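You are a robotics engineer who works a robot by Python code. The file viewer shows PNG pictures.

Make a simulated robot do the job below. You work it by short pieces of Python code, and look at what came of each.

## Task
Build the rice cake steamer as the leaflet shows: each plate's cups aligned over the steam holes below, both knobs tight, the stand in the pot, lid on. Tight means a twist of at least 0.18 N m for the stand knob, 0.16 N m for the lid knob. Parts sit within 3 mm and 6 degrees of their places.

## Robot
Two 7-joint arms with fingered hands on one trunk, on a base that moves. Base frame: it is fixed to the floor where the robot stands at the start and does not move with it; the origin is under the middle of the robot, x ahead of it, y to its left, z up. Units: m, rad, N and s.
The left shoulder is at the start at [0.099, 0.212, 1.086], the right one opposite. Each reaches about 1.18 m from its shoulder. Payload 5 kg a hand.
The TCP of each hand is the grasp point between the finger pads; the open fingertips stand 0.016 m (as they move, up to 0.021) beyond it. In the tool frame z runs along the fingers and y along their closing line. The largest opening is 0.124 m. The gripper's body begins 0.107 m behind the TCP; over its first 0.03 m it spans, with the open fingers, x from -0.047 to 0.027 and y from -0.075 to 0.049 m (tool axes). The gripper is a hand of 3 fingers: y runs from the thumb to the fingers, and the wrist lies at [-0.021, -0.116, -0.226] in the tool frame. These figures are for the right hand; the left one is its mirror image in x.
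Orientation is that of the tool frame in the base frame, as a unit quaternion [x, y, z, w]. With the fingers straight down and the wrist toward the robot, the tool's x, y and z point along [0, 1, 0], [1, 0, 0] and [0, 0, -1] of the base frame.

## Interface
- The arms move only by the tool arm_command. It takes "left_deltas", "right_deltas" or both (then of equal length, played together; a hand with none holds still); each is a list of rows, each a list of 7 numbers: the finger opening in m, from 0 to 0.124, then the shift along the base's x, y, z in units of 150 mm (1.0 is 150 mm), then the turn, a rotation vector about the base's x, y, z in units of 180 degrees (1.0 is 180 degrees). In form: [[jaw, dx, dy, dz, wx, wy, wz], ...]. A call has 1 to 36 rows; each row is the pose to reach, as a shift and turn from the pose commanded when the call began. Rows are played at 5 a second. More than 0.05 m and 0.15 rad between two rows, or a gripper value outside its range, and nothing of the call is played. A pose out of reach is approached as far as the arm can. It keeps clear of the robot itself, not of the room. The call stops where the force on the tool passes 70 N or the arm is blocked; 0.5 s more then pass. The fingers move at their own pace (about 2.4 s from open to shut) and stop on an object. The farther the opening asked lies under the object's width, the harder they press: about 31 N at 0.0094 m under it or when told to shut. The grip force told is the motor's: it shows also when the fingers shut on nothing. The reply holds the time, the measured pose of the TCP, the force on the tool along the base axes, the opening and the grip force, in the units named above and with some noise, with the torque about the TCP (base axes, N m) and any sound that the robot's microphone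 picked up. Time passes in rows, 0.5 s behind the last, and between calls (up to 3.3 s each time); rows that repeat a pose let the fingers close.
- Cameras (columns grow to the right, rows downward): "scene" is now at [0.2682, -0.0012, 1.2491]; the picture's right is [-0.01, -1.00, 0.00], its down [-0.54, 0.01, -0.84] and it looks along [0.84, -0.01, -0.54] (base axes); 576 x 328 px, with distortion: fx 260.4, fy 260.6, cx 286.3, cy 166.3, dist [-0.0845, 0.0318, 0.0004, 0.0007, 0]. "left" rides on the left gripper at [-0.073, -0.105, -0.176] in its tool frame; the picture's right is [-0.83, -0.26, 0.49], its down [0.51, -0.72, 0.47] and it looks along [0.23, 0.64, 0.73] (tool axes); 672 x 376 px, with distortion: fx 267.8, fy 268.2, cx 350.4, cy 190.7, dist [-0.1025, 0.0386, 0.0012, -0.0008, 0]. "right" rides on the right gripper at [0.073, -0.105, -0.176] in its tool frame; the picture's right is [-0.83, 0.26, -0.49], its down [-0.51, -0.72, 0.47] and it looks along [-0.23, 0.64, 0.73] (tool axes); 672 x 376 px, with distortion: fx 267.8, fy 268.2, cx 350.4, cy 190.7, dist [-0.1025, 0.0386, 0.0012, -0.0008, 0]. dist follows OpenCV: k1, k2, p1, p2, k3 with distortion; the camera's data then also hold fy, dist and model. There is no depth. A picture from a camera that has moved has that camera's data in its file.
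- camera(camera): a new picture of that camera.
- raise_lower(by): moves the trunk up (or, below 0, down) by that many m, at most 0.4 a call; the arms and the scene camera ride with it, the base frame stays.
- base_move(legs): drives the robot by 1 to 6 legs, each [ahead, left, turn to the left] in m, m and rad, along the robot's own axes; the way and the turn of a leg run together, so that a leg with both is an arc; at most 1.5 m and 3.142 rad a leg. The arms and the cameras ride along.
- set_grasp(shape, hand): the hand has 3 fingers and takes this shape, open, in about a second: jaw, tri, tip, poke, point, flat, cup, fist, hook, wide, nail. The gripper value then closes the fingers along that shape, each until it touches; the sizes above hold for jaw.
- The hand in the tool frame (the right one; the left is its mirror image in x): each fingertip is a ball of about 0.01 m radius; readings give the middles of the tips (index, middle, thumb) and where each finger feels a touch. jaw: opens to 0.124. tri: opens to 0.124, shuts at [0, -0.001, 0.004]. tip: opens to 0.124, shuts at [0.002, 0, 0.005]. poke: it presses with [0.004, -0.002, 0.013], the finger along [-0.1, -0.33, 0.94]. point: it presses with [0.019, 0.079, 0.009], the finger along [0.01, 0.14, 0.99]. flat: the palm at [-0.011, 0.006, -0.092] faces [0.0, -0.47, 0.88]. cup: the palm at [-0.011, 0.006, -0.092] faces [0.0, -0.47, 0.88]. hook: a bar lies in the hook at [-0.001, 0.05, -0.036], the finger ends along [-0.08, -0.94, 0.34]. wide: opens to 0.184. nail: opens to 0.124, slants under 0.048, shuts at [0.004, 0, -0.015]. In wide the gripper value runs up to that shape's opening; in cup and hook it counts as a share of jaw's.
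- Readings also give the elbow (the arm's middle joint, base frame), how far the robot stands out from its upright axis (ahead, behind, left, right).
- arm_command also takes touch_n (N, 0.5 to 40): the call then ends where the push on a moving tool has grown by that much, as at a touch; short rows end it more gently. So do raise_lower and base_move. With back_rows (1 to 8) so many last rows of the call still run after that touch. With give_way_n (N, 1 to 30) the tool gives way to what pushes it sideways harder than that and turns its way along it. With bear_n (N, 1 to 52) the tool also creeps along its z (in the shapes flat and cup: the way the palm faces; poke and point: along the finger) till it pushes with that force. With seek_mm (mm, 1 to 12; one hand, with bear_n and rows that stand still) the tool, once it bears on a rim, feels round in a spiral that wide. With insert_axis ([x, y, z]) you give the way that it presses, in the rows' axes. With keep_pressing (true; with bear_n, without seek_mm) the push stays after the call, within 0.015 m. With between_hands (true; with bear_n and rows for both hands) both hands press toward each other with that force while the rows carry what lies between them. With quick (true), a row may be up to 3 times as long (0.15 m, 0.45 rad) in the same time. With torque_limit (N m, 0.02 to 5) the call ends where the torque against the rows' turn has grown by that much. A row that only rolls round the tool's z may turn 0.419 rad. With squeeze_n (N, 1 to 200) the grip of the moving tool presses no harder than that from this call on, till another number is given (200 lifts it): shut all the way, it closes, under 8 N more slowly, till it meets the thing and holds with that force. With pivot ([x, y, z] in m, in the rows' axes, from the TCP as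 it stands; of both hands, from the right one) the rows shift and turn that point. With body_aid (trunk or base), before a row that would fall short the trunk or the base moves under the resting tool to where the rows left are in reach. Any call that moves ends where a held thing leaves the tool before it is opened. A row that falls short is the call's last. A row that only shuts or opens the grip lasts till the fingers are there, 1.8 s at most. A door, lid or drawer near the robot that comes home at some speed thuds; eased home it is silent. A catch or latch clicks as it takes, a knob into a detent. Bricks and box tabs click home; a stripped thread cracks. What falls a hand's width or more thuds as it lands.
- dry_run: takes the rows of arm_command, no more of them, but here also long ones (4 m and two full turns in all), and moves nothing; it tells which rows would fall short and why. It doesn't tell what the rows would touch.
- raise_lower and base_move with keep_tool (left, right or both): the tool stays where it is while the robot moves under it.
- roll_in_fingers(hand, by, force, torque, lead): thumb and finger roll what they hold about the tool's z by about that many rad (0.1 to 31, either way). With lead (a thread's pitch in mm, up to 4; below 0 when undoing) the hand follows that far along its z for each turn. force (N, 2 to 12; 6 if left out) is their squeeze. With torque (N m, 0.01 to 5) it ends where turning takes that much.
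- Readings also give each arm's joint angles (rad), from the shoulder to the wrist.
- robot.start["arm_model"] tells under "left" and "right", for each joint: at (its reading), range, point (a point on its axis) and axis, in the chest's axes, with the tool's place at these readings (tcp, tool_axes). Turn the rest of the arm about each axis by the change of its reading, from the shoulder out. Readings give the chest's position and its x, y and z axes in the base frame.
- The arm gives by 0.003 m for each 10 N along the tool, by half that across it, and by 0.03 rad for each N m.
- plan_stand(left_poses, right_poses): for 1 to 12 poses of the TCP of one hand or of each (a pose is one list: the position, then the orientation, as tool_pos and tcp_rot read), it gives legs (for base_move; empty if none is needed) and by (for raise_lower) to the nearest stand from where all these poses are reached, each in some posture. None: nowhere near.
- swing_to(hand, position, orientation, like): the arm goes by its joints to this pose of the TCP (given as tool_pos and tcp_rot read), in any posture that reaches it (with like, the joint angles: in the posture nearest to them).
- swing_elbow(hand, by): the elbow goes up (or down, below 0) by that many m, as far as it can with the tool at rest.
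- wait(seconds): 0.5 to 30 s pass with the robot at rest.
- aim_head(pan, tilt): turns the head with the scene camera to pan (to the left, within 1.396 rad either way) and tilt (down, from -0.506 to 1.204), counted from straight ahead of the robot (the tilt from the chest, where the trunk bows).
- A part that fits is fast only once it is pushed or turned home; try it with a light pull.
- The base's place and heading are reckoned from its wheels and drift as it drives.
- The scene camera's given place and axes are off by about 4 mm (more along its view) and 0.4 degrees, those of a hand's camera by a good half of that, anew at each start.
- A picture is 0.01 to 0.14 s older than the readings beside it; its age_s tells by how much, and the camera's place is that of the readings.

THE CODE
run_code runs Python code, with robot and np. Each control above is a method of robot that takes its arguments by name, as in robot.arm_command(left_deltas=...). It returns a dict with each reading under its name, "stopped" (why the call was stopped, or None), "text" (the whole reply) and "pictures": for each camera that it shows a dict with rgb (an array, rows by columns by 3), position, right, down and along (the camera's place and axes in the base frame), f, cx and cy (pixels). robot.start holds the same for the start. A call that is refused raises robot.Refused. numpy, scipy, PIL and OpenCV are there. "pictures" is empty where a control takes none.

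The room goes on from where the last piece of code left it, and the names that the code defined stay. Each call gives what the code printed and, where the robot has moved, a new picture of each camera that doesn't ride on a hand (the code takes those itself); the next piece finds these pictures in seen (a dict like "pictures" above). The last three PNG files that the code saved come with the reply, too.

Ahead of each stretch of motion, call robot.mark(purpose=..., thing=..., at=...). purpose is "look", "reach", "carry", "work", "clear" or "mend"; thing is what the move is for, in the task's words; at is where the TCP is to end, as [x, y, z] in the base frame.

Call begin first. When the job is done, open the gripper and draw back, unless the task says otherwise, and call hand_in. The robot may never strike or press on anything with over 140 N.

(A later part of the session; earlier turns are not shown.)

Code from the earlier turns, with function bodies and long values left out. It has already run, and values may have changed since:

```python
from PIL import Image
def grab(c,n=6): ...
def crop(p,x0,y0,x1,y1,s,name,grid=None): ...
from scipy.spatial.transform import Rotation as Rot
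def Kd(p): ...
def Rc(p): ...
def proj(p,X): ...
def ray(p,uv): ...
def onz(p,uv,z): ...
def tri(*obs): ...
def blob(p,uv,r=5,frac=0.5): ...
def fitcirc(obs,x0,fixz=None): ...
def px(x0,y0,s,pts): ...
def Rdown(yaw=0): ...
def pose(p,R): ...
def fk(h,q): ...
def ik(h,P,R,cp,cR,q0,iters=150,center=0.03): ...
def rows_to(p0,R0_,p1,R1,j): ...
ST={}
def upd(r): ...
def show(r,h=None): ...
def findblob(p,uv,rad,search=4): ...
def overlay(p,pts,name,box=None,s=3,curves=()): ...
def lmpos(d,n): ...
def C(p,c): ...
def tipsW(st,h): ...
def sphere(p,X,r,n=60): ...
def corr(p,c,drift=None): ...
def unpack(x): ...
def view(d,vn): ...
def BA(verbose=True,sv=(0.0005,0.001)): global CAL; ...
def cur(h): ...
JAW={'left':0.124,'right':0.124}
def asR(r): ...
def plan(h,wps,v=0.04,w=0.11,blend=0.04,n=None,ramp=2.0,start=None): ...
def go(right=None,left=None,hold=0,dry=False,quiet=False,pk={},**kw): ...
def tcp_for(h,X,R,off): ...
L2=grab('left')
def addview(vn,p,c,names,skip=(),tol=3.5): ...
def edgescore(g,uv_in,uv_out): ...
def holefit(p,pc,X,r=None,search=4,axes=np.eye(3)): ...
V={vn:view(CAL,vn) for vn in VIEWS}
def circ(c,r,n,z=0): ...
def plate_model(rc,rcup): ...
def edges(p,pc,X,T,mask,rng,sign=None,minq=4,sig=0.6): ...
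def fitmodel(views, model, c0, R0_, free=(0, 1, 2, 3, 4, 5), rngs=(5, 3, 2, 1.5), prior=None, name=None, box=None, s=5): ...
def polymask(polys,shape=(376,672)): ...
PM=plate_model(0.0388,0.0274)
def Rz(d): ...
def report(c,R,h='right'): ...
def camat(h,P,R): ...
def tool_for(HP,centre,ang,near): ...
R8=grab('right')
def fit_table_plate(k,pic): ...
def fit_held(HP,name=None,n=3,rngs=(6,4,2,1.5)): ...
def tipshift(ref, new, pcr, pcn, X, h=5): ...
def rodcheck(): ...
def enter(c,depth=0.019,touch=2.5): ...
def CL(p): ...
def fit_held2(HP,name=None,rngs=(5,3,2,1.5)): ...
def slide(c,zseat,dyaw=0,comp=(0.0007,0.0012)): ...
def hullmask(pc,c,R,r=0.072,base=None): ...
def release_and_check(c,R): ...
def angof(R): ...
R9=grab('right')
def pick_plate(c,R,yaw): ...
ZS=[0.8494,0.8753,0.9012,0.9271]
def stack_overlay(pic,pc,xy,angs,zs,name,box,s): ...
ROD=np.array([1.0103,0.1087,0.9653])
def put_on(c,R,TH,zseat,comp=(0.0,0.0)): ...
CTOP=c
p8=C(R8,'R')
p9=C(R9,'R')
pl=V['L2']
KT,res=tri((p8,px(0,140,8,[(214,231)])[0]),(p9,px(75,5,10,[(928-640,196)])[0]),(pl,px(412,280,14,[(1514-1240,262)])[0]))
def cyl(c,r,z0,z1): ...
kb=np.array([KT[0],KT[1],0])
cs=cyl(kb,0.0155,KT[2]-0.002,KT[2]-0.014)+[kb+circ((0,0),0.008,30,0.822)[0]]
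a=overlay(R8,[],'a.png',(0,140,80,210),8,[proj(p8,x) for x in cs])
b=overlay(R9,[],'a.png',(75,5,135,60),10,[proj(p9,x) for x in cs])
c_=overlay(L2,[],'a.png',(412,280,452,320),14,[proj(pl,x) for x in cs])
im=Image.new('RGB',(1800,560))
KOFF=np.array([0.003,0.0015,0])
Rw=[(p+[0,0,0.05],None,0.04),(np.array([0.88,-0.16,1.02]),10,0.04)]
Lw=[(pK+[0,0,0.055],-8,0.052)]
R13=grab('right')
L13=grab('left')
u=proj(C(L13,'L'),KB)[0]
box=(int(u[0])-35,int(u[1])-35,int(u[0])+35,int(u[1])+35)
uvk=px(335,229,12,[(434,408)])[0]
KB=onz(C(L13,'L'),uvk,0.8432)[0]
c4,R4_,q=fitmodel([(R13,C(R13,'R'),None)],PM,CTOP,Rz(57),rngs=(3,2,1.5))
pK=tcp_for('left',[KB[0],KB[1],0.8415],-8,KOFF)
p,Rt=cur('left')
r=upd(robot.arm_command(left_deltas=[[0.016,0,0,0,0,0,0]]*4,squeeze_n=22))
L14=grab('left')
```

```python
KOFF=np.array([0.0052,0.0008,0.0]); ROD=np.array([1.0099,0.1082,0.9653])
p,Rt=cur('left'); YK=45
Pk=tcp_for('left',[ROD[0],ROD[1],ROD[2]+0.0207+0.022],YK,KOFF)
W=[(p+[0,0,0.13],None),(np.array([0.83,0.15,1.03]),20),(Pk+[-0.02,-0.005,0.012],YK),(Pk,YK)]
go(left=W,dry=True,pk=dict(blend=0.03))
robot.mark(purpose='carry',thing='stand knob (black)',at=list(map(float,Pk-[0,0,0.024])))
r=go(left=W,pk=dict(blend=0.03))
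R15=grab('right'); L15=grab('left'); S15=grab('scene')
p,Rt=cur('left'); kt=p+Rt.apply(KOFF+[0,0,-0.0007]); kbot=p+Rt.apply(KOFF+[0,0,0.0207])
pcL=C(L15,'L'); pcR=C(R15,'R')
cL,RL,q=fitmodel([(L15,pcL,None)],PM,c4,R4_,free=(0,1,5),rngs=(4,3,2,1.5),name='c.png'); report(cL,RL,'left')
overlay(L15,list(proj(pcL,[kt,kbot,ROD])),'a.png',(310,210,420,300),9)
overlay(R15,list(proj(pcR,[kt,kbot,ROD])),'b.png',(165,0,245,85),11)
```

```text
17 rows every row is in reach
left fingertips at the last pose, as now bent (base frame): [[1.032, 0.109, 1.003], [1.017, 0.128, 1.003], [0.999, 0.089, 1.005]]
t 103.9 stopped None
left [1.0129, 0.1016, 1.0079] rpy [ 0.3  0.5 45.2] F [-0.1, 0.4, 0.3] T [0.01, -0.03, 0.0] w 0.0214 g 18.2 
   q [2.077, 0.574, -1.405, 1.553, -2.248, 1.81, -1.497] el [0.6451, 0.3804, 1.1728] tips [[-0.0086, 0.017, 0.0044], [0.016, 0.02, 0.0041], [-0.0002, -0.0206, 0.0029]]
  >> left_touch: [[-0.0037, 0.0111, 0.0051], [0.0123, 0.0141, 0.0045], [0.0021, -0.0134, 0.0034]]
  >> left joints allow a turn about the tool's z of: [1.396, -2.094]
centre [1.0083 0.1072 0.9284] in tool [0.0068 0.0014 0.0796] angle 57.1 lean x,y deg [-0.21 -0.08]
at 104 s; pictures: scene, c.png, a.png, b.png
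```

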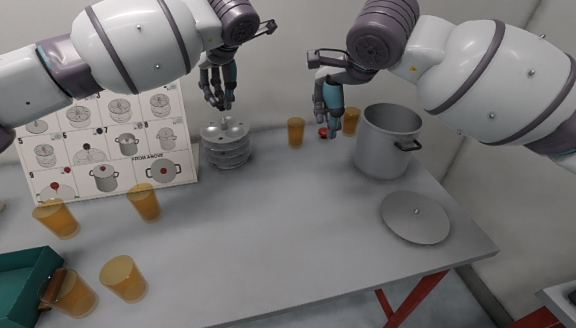

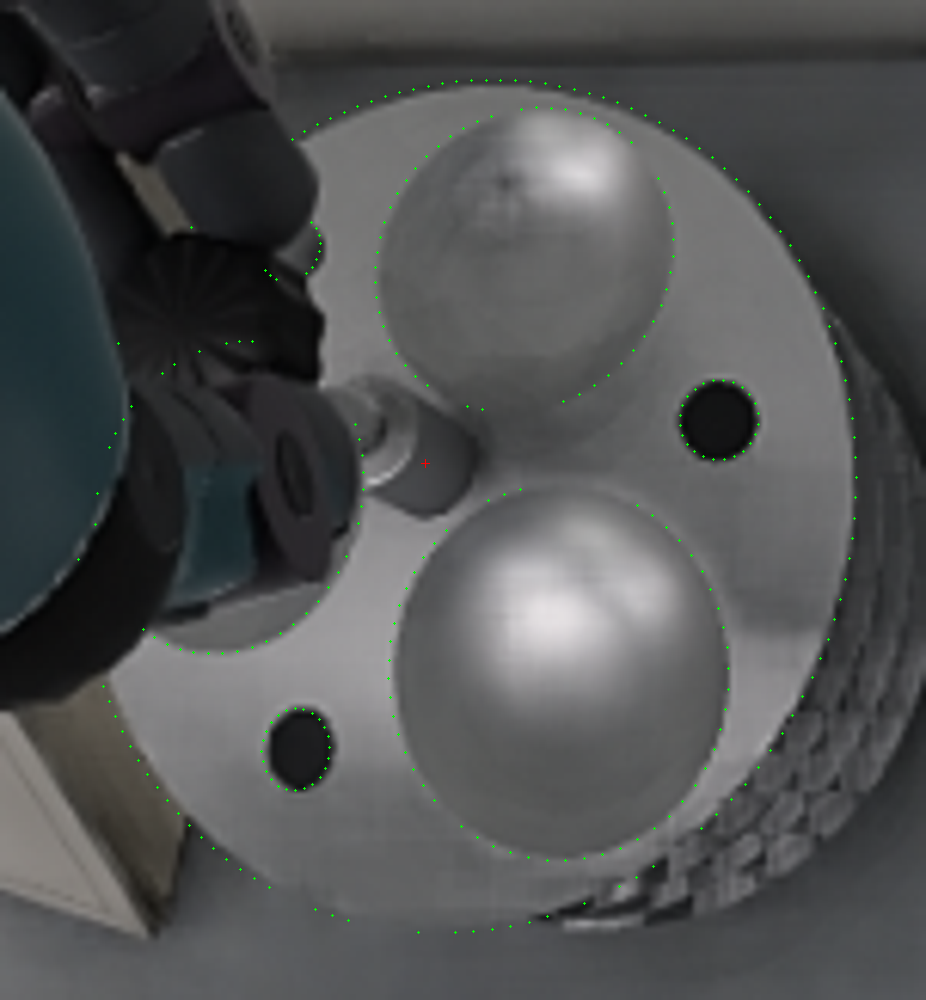

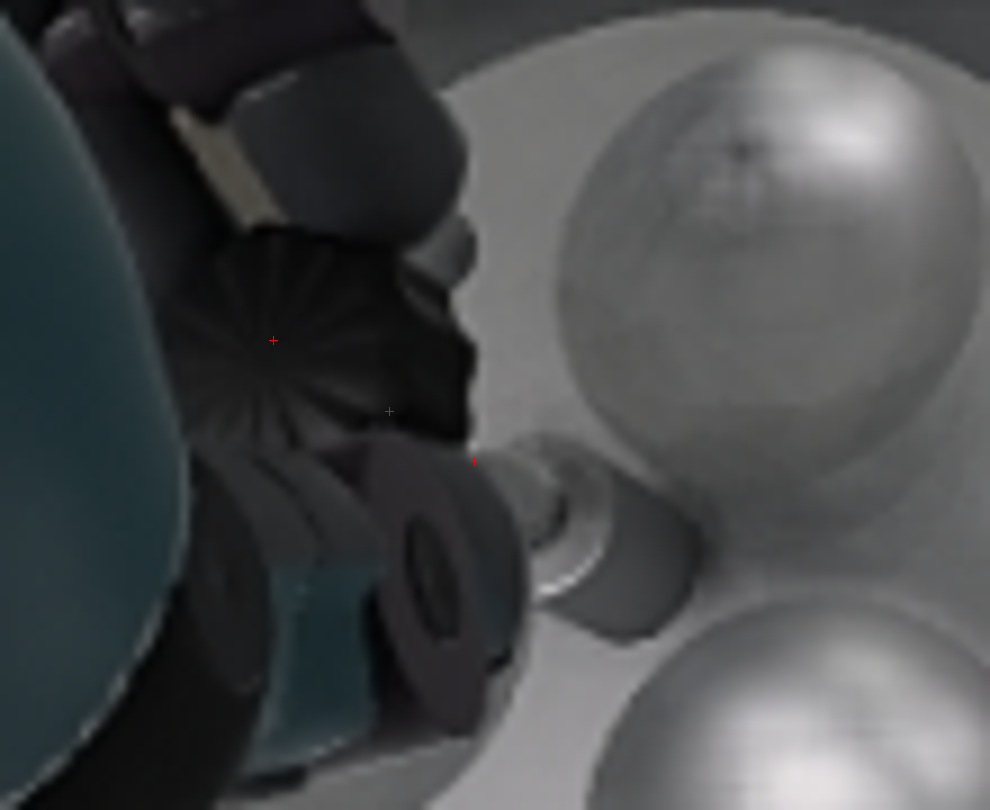

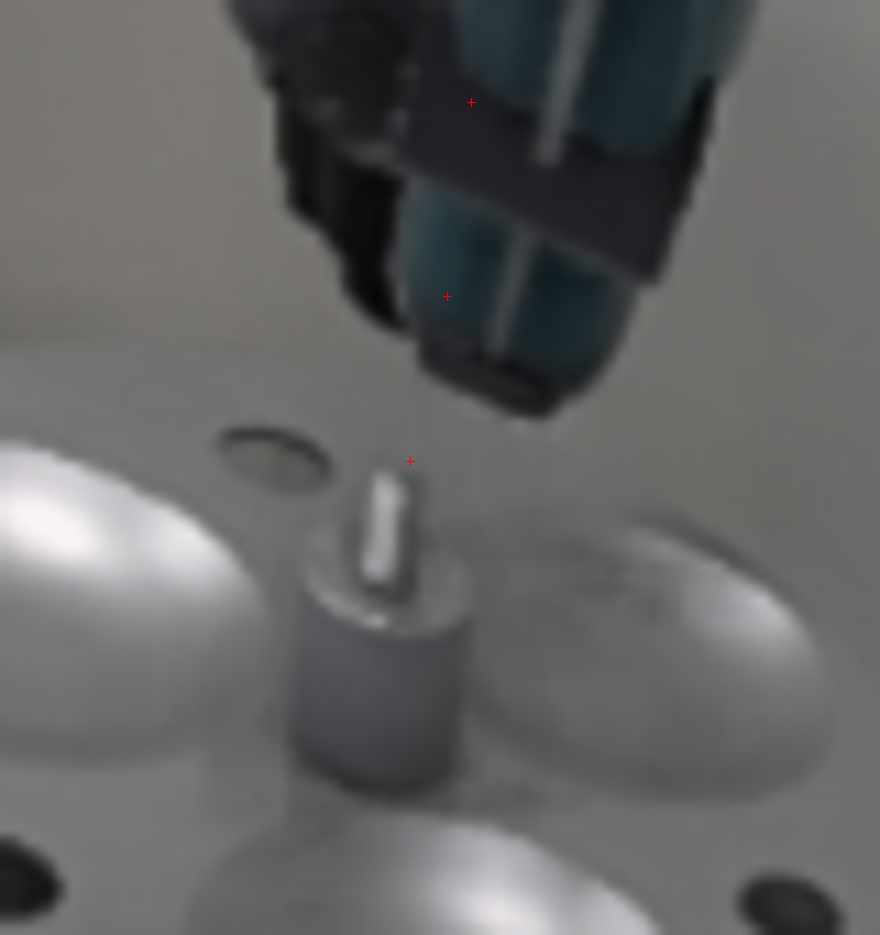

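```python
MASKL=polymask([[(0,0),(300,100),(340,160),(362,205),(366,235),(366,256),(373,265),(373,285),(362,298),(325,310),(290,322),(0,376)]])
cL,RL,q=fitmodel([(L15,pcL,MASKL)],PM,cL,RL,rngs=(3,2,1.5)); report(cL,RL,'left'); print(q)
for dz in (-0.002,0,0.002):
    X=onz(pcL,px(310,210,9,[(262,365)]),p[2]+dz)[0]; print('knob top for dz',dz,Rt.inv().apply(X-p))
def circum(P):
    P=np.array(P)[:,:2]; A=2*(P[1:]-P[0]); b=(P[1:]**2).sum(1)-(P[0]**2).sum(); c=np.linalg.solve(A,b); return c,np.linalg.norm(P[0]-c)
print(circum(ST['left_touch']),circum(ST['left_fingertips']))
hub=cL+RL.apply([0,0,0.0242])
overlay(L15,list(proj(pcL,[hub])),'a.png',(355,250,395,290),20,[proj(pcL,hub+circ((0,0),r_,40)[0]) for r_ in (0.009,0.0038)]+[proj(pcL,hub+circ((0,0),0.003,20,0.0137)[0])])
cR_,RR_,q=fitmodel([(R15,pcR,None)],PM,c4,R4_,rngs=(3,2,1.5)); report(cR_,RR_); print(R15['position']-R13['position'],R15['along']-R13['along'])
```

```text
centre [1.0084 0.1084 0.9246] in tool [0.0076 0.0024 0.0834] angle 57.4 lean x,y deg [-0.22 -0.08]
(np.int64(248), 0.09)
knob top for dz -0.002 [0.0082 0.0008 0.002 ]
knob top for dz 0 [ 0.0072 -0.0004  0.    ]
knob top for dz 0.002 [ 0.0063 -0.0016 -0.002 ]
(array([0.0066, 0.0006]), np.float64(0.01468163728970183)) (array([0.0059, 0.0005]), np.float64(0.021962683880286913))
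centre [1.0095 0.1089 0.9256] in tool [0.2418 0.1733 0.091 ] angle 57.1 lean x,y deg [-0.34 -0.01]
[-0.0011  0.0013 -0.0031] [ 0.0016 -0.0009  0.0015]
at 104 s; pictures: a.png
```

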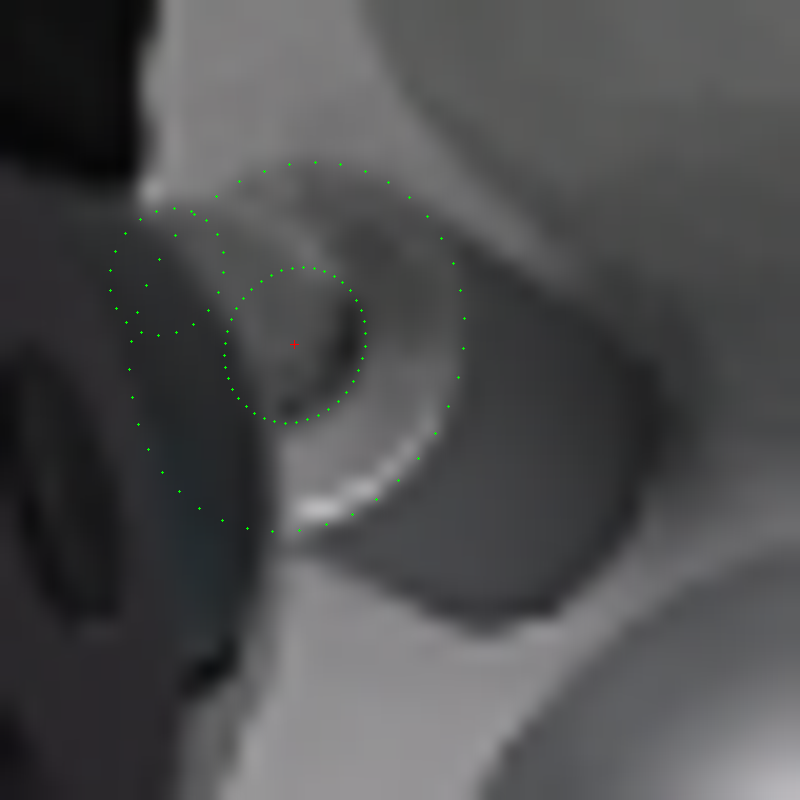

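```python
KOFF=np.array([0.0070,0.0002,0.0])
p,Rt=cur('left'); rodL=np.array([cL[0],cL[1],cL[2]+0.0379])+Rt.apply([0.0003,0.0003,0])
Rv=Rdown(45); tgt=tcp_for('left',rodL,Rv,KOFF); d=tgt-p; wv=(Rv*Rt.inv()).as_rotvec()/np.pi; print(d)
zs=[0.005,0.012,0.018,0.021,0.023,0.025,0.027,0.029,0.031,0.033,0.035,0.037,0.039]
rows=[[0.016,*(min(1,(i+1)/2)*d[:2]/0.15),-z/0.15,*(min(1,(i+1)/2)*wv)] for i,z in enumerate(zs)]
r=upd(robot.arm_command(left_deltas=[list(map(float,x)) for x in rows],touch_n=3.0)); show(r,'left')
def knob_state(name=None):
    global cL,RL
    pic=grab('left',4); pc=C(pic,'L'); p,Rt=cur('left')
    cL,RL,q=fitmodel([(pic,pc,MASKL)],PM,cL,RL,rngs=(6,4,2,1.5),name=name); report(cL,RL,'left'); print('   ',q); return pic
L16=knob_state('c.png'); R16=grab('right')
crop(L16,310,210,420,300,9,'a.png'); crop(R16,165,0,245,85,11,'b.png')
```

```text
[ 0.0003  0.0021 -0.0454]
t 106.1 stopped stopped in row 8 (left hand): the force on the tool changed by as much as was asked; the commanded pose now lies on the row's line, as far along as the tool got
left [1.0142, 0.1051, 0.9859] rpy [-0.5 -0.3 44.7] F [0.1, 0.3, 1.2] T [-0.01, 0.07, -0.02] w 0.0212 g 18.7 
   q [2.051, 0.59, -1.419, 1.573, -2.278, 1.773, -1.482] el [0.6416, 0.3875, 1.1621] tips [[-0.0086, 0.017, 0.0044], [0.016, 0.0193, 0.004], [-0.0002, -0.0206, 0.0029]]
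  >> left_touch: [[-0.0043, 0.0116, 0.0038], [0.0117, 0.0143, 0.0048], [0.0017, -0.0144, 0.0042]]
  >> left joints allow a turn about the tool's z of: [1.396, -4.712]
  >> stopped in row 8 (left hand): the force on the tool changed by as much as was asked; the commanded pose now lies on the row's line, as far along as the tool got
centre [1.0097 0.109  0.9251] in tool [ 0.0064 -0.0008  0.0608] angle 57.4 lean x,y deg [-0.18 -0.37]
    (np.int64(219), 0.12)
at 106 s; pictures: scene, c.png, a.png, b.png
```

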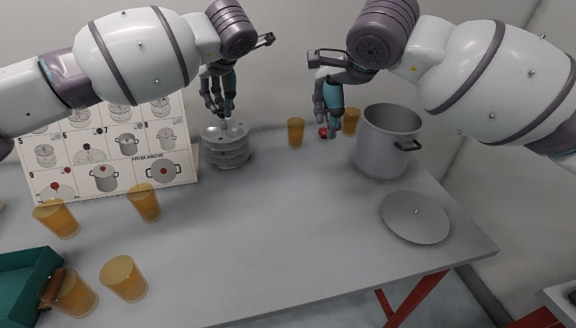

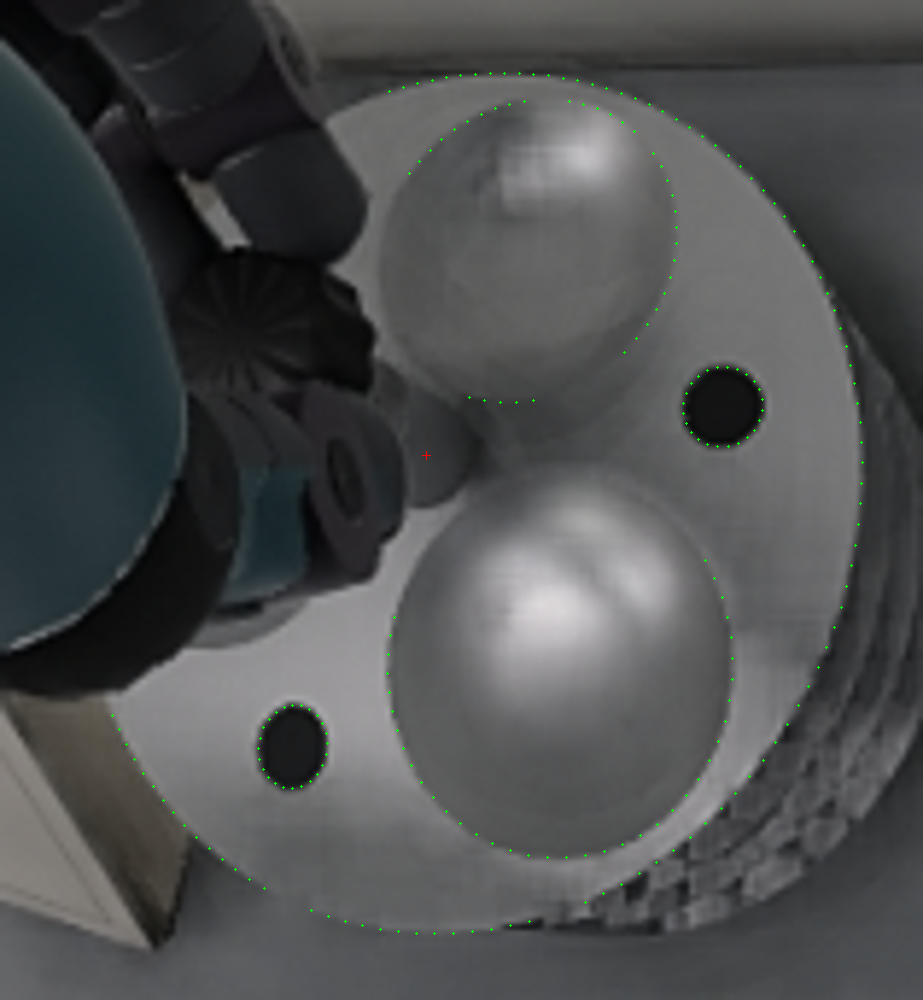

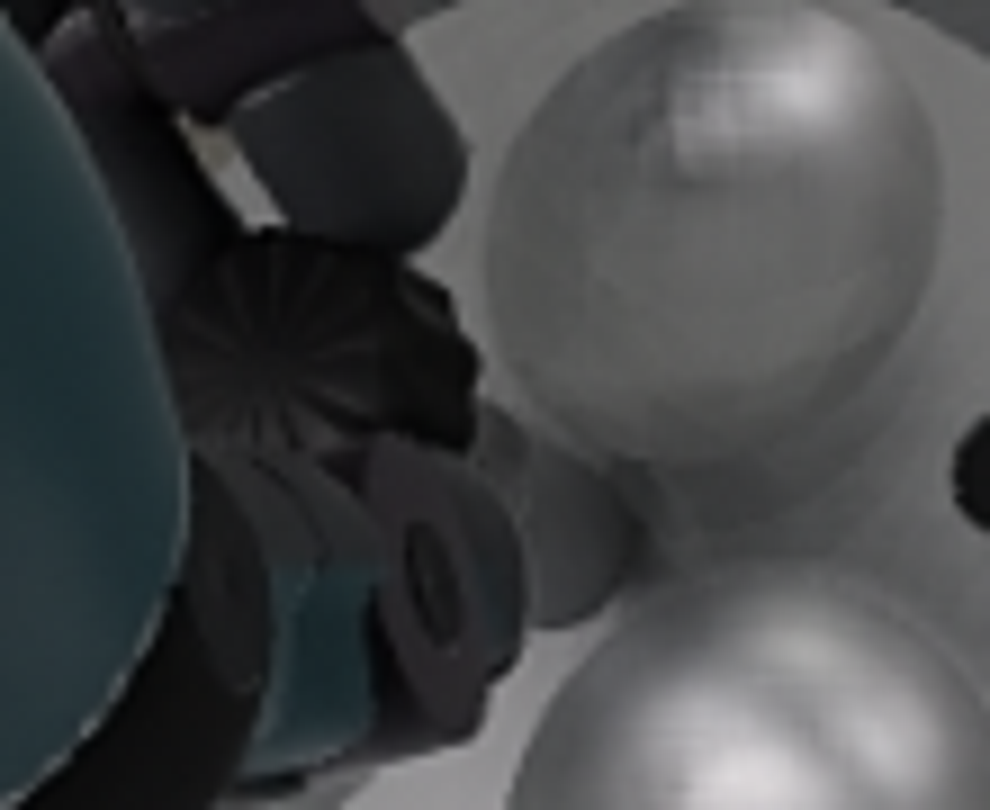

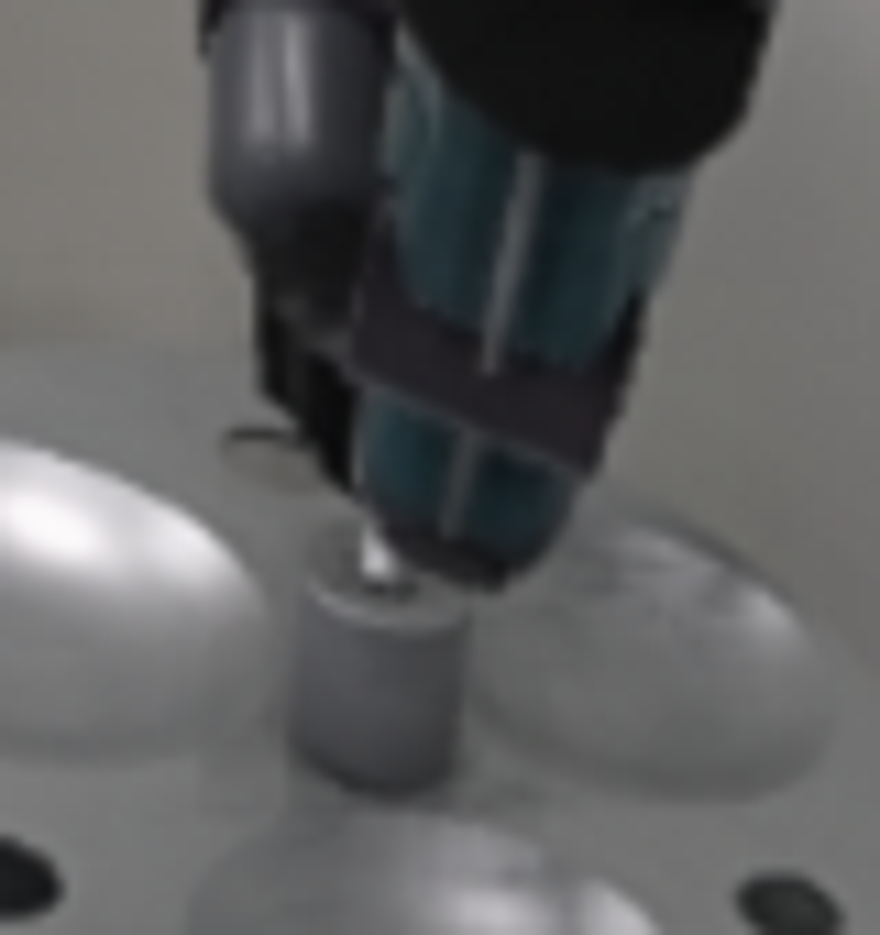

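```python
def turn(h,deg,off,jaw,step=8.0,dz=0.0,**kw):
    p,Rt=cur(h); n=int(np.ceil(abs(deg)/step)); pv=Rt.apply(off)
    rows=[[jaw,0,0,dz*(i+1)/n/0.15,0,0,deg*(i+1)/n/180] for i in range(n)]
    r=upd(robot.arm_command(**{h+'_deltas':rows},pivot=list(map(float,pv)),**kw)); JAW[h]=jaw; return r
robot.mark(purpose='work',thing='stand knob (black)',at=[1.009,0.103,0.972])
r=turn('left',-70,[0.0066,0,0.02],0.016,bear_n=4,torque_limit=0.15); show(r,'left')
L17=knob_state('c.png'); R17=grab('right')
crop(L17,310,210,420,300,9,'a.png'); crop(R17,165,0,245,85,11,'b.png')
```

```text
t 108.3 stopped None
left [1.007, 0.1044, 0.9768] rpy [ -0.   -0.7 -24.7] F [1.6, -1.8, 2.6] T [0.01, -0.01, 0.01] w 0.0213 g 16.7 
   q [1.995, 0.801, -1.361, 1.621, -1.906, 1.089, -2.716] el [0.5836, 0.4671, 1.1444] tips [[-0.0084, 0.0167, 0.0052], [0.016, 0.0202, 0.0049], [-0.0002, -0.0206, 0.0029]]
  >> left_touch: [[-0.0045, 0.0111, 0.0037], [0.0125, 0.014, 0.0048], [0.001, -0.0132, 0.0042]]
  >> left joints allow a turn about the tool's z of: [0.175, -5.934]
centre [1.009  0.11   0.9266] in tool [ 0.006  -0.0012  0.0502] angle 55.3 lean x,y deg [-0.39 -0.03]
    (np.int64(229), 0.14)
at 108 s; pictures: scene, c.png, a.png, b.png
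```

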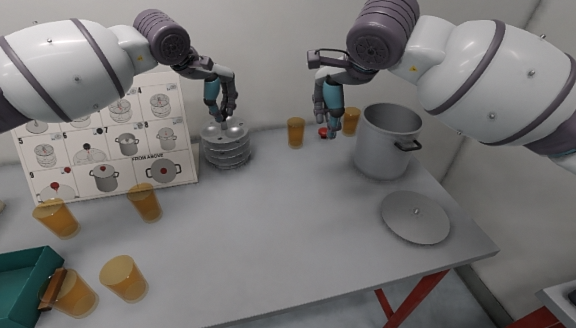

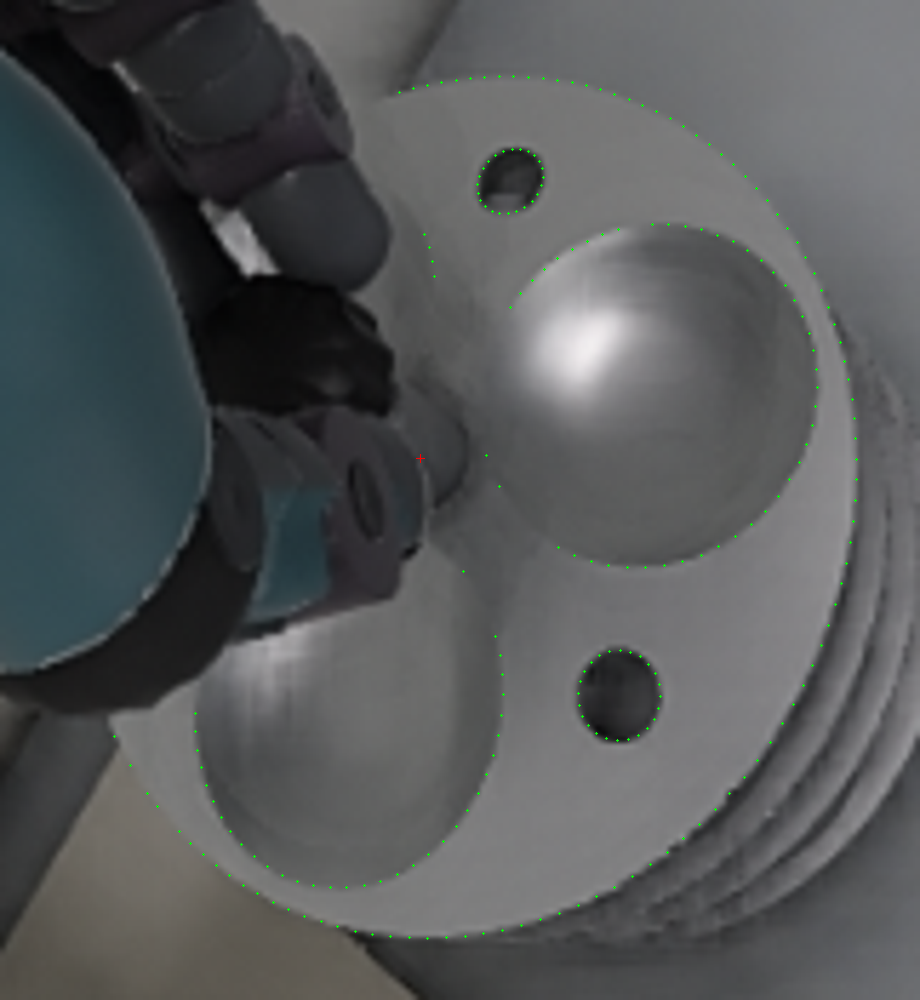

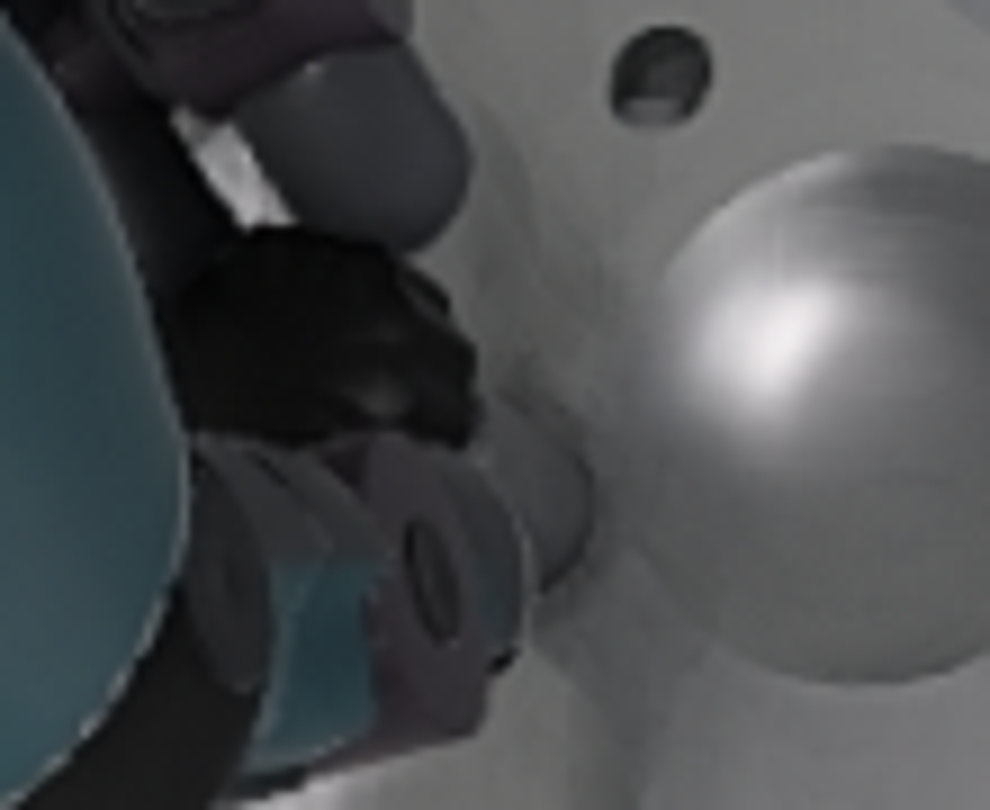

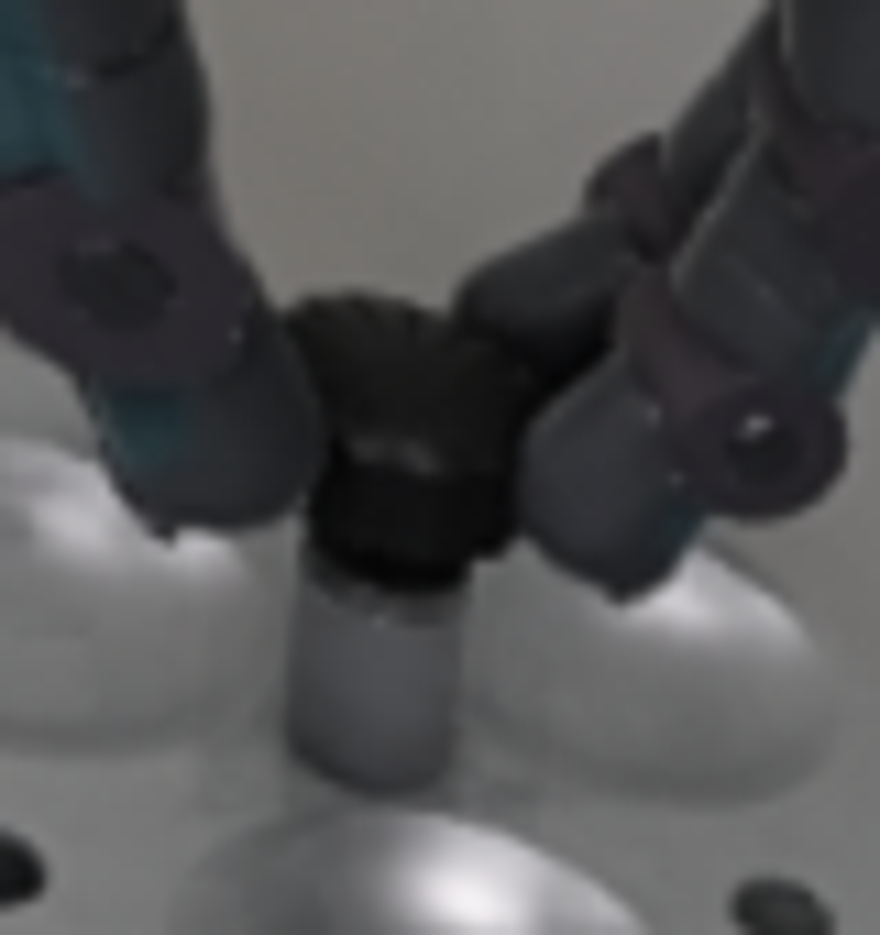

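```python
MASK_R17=polymask([px(165,0,11,[(-200,-10),(-200,250),(80,440),(130,560),(290,560),(290,800),(470,800),(480,600),(640,620),(860,500),(1100,-10)])])
def top_by_right(name=None,mask=MASK_R17):
    global cR_,RR_
    pic=grab('right',4); pc=C(pic,'R'); cR_,RR_,q=fitmodel([(pic,pc,mask)],PM,cR_,RR_,rngs=(3,2,1.5),name=name); print('right cam: top plate',np.round(cR_,4),'angle',round(angof(RR_),1),q); return pic,pc
pic,pc=top_by_right()
def yawof(h): return (cur(h)[1]*Rdown(0).inv()).as_euler('xyz',degrees=True)[2]
def rewind(h,yaw_to,off,axis_xy,z,jopen,jclose,step=8.4,squeeze=22,dry=False):
    # open, wind the wrist back about the part's axis, close again
    p,Rt=cur(h); y0=yawof(h); n=int(np.ceil(abs(yaw_to-y0)/step)); rows=[[jopen,0,0,(z-p[2])*0.0,0,0,0]]
    a0=p+Rt.apply([off[0],off[1],0]); tilt0=(Rt*Rdown(y0).inv()).as_rotvec()
    for i in range(1,n+1):
        f=i/n; R=Rot.from_rotvec(tilt0*(1-f))*Rdown(y0+(yaw_to-y0)*f); a=a0+(np.array([*axis_xy,z])-a0)*min(1,2*f); P=a-R.apply([off[0],off[1],0])
        j=jopen if i<n else (jopen+jclose)/2+0.006
        rows.append([j,*((P-p)/0.15),*((R*Rt.inv()).as_rotvec()/np.pi)])
    rows+=[[jclose,*rows[-1][1:]]]
    rows=[list(map(float,x)) for x in rows]
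    if dry: print(robot.dry_run(**{h+'_deltas':rows})['text']); return
    r=upd(robot.arm_command(**{h+'_deltas':rows},squeeze_n=squeeze)); JAW[h]=jclose; return r
KOFF=np.array([0.006,0.0,0])
rewind('left',85,KOFF,cL[:2],0.9775,0.04,0.016,dry=True)
r=rewind('left',85,KOFF,cL[:2],0.9775,0.04,0.016); show(r,'left')
L18=knob_state('c.png')
```

```text
right cam: top plate [1.0102 0.1099 0.9252] angle 55.0 (np.int64(244), 0.16)
every row is in reach
left fingertips at the last pose, as now bent (base frame): [[1.025, 0.126, 0.969], [1.0, 0.131, 0.97], [1.012, 0.089, 0.971]]
t 114.7 stopped None
left [1.0156, 0.1108, 0.9742] rpy [-0.3  0.1 84.6] F [0.6, -1.4, 0.0] T [-0.01, 0.01, 0.0] w 0.0209 g 20.5 
   q [2.197, 0.429, -1.662, 1.307, -1.967, 1.974, -0.874] el [0.6742, 0.3152, 1.2122] tips [[-0.0086, 0.0162, 0.0039], [0.0159, 0.0168, 0.0053], [-0.0012, -0.0234, 0.0029]]
  >> left_touch: [[-0.0054, 0.0099, 0.0031], [0.0117, 0.0107, 0.0035], [-0.0001, -0.0153, 0.0034]]
  >> left joints allow a turn about the tool's z of: [2.094, -4.014]
centre [1.0094 0.1104 0.9262] in tool [ 0.0064 -0.0009  0.0479] angle 55.7 lean x,y deg [ 0.2 -0.3]
    (np.int64(243), 0.15)
at 115 s; pictures: scene, c.png
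```

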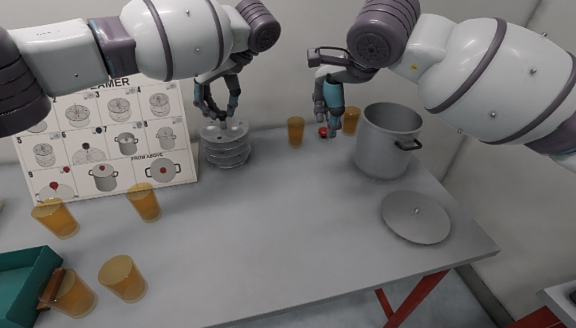

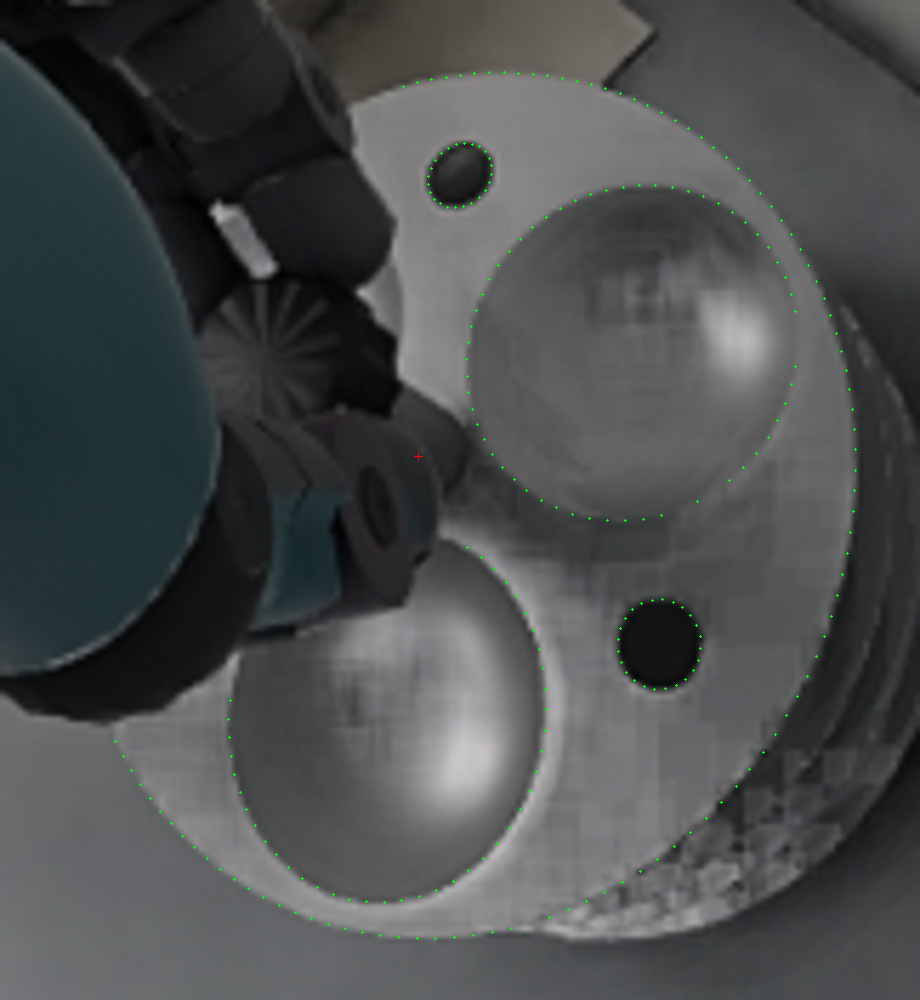

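```python
def pivot_off(h='left'):
    p,Rt=cur(h); return Rt.inv().apply(np.array([cL[0],cL[1],p[2]])-p)
off=pivot_off(); print(off)
r=turn('left',-108,[off[0],off[1],0.0],0.016,bear_n=5,torque_limit=0.15); show(r,'left')
L19=knob_state(); pic,pc=top_by_right()
crop(pic,165,0,245,85,11,'b.png')
stack_overlay(pic,pc,cR_[:2],[115.2,55.7,115.4,angof(RR_)],np.array(ZS)+cR_[2]-ZS[3],'a.png',(125,20,265,160),7)
```

```text
[ 0.0061 -0.001  -0.    ]
t 117.8 stopped None
left [1.0067, 0.1031, 0.9721] rpy [ -0.2  -0.  -23.2] F [1.3, -1.0, 4.7] T [-0.04, -0.03, 0.02] w 0.0214 g 17.7 
   q [2.18, 0.805, -1.623, 1.62, -1.824, 0.979, -2.632] el [0.5859, 0.4691, 1.2021] tips [[-0.0086, 0.016, 0.0044], [0.0156, 0.018, 0.0049], [-0.0009, -0.0222, 0.0026]]
  >> left_touch: [[-0.004, 0.011, 0.0042], [0.0128, 0.0123, 0.0024], [0.0014, -0.0142, 0.0012]]
  >> left joints allow a turn about the tool's z of: [0.175, -5.934]
centre [1.0088 0.1094 0.9259] in tool [ 0.0068 -0.0006  0.0462] angle 54.7 lean x,y deg [-0.16  0.2 ]
    (np.int64(228), 0.14)
right cam: top plate [1.0084 0.1097 0.9256] angle 54.6 (np.int64(249), 0.18)
at 118 s; pictures: scene, b.png, a.png
```

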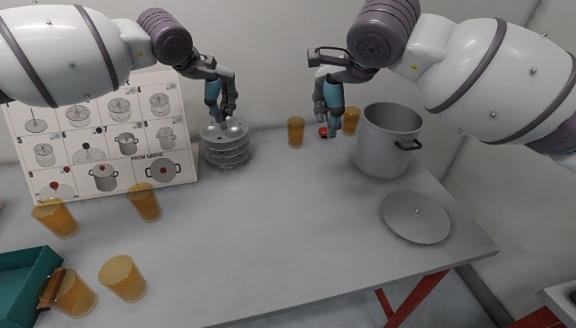

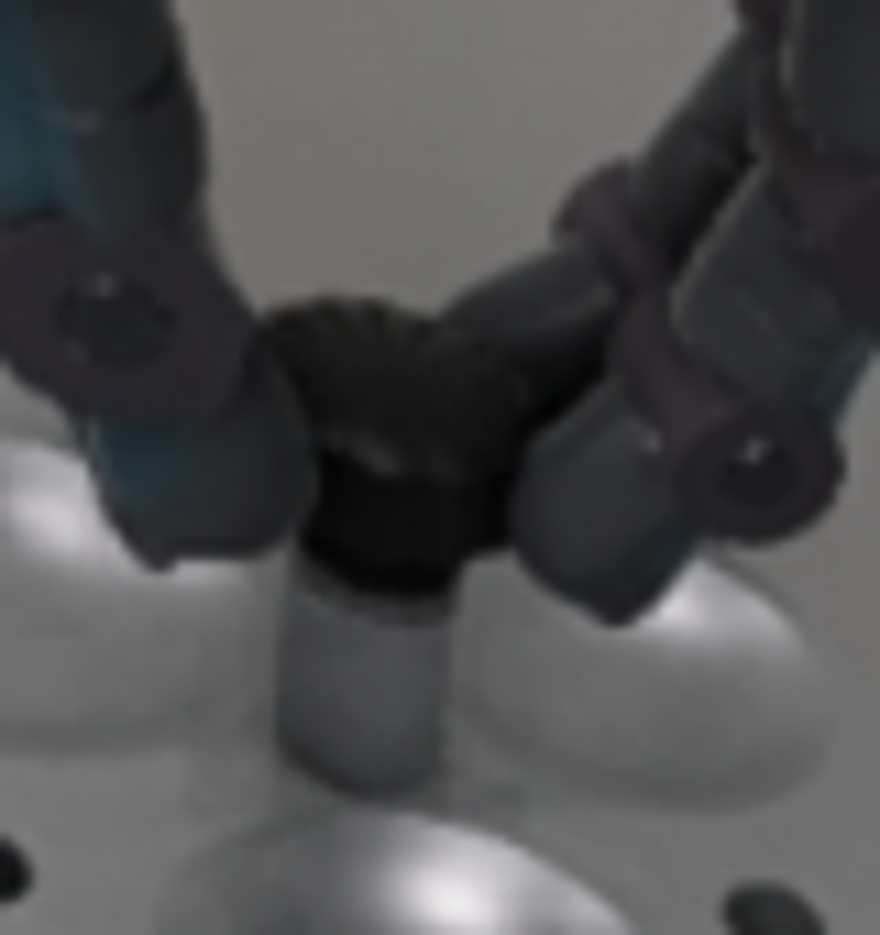

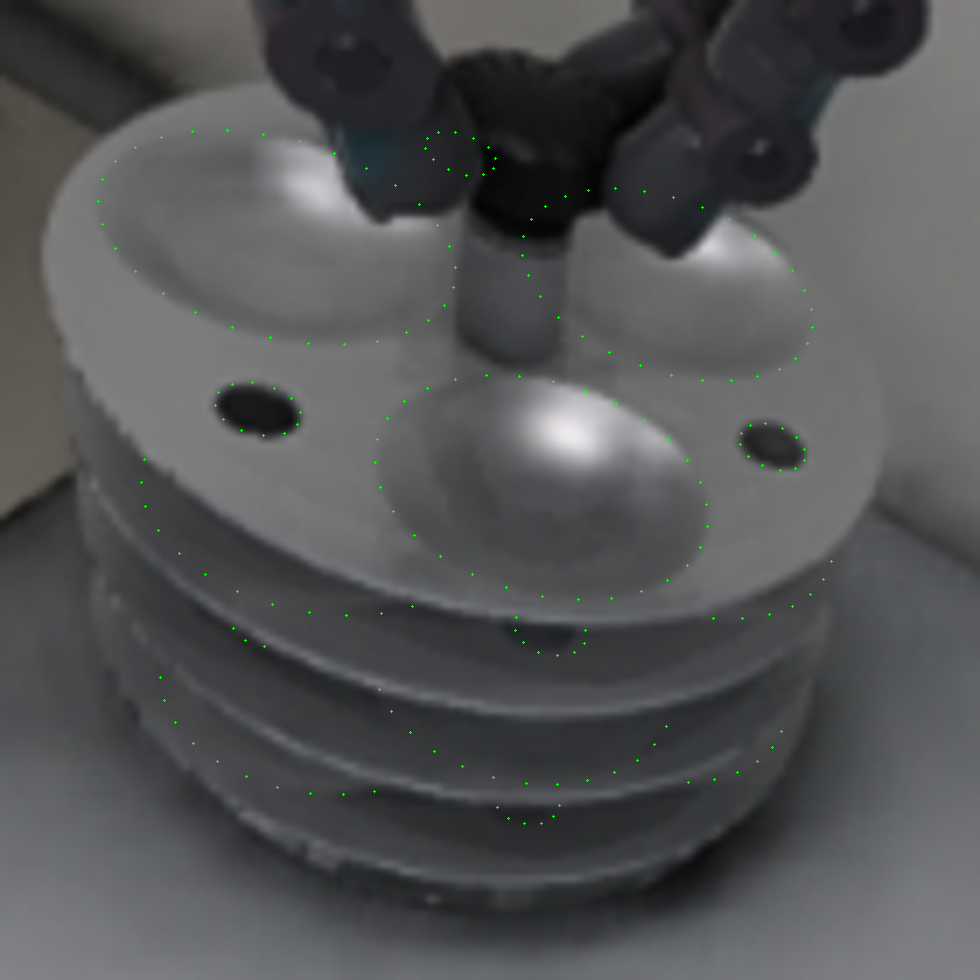

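```python
def stroke(zrel=0.0505,bear=5,tl=0.15,deg=-108):
    r=rewind('left',85,KOFF,cL[:2],cL[2]+zrel,0.04,0.016)
    if r['stopped']: show(r,'left'); return r
    knob_state(); off=pivot_off()
    r=turn('left',deg,[off[0],off[1],0.0],0.016,bear_n=bear,torque_limit=tl); print('   ',r['time'],r['stopped'],r['left_force'],r['left_ft_torque'],r['left_gripper_width'],r['left_touch'] if 'left_touch' in r else None,round(yawof('left'),1), [l for l in r['text'].split('\n') if 'sound' in l or 'click' in l or 'crack' in l])
    knob_state(); return r
ims=[]
for i in range(3):
    r=stroke(); pic,pc=top_by_right(); ims.append(np.array(crop(pic,180,15,225,80,11,'b.png')))
    if r['stopped'] or abs(angof(RR_)-54.6)>4: break
Image.fromarray(np.hstack(ims)).save('b.png')
```

```text
centre [1.0083 0.1102 0.9255] in tool [0.0087 0.0013 0.0485] angle 55.1 lean x,y deg [ 0.01 -0.14]
    (np.int64(237), 0.13)
    127.4 None [0.6, -0.9, 4.3] [-0.01, 0.01, 0.02] 0.0213 [[-0.0054, 0.01, 0.0048], [0.0141, 0.0149, 0.0037], [0.0018, -0.0127, 0.0032]] -23.4 []
centre [1.0054 0.1091 0.9259] in tool [0.0068 0.0006 0.0462] angle 54.4 lean x,y deg [-0.04 -0.24]
    (np.int64(232), 0.13)
right cam: top plate [1.0081 0.1099 0.927 ] angle 54.1 (np.int64(255), 0.15)
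centre [1.0059 0.1103 0.9259] in tool [0.0067 0.0023 0.0476] angle 54.7 lean x,y deg [ 0.11 -0.09]
    (np.int64(236), 0.15)
    136.0 None [1.3, -1.3, 4.6] [0.07, 0.02, 0.03] 0.0216 [[-0.0038, 0.0133, 0.0023], [0.0117, 0.0161, 0.0042], [0.0024, -0.0119, 0.0036]] -22.7 []
centre [1.0049 0.1112 0.9261] in tool [0.0058 0.0009 0.0459] angle 53.9 lean x,y deg [0.11 0.15]
    (np.int64(221), 0.15)
right cam: top plate [1.0074 0.112  0.9267] angle 53.7 (np.int64(255), 0.16)
centre [1.0046 0.1114 0.9258] in tool [0.0057 0.0003 0.0458] angle 54.0 lean x,y deg [ 0.13 -0.15]
    (np.int64(236), 0.15)
    145.0 None [1.5, -1.2, 5.8] [-0.03, -0.06, 0.01] 0.0206 [[-0.0054, 0.0119, 0.004], [0.0131, 0.0128, 0.0035], [0.0031, -0.0133, 0.0014]] -23.2 []
centre [1.006  0.111  0.9259] in tool [0.0043 0.     0.0439] angle 53.8 lean x,y deg [-0.16 -0.11]
    (np.int64(226), 0.16)
right cam: top plate [1.0077 0.1123 0.9264] angle 53.5 (np.int64(255), 0.15)
at 145 s; pictures: scene, b.png
```

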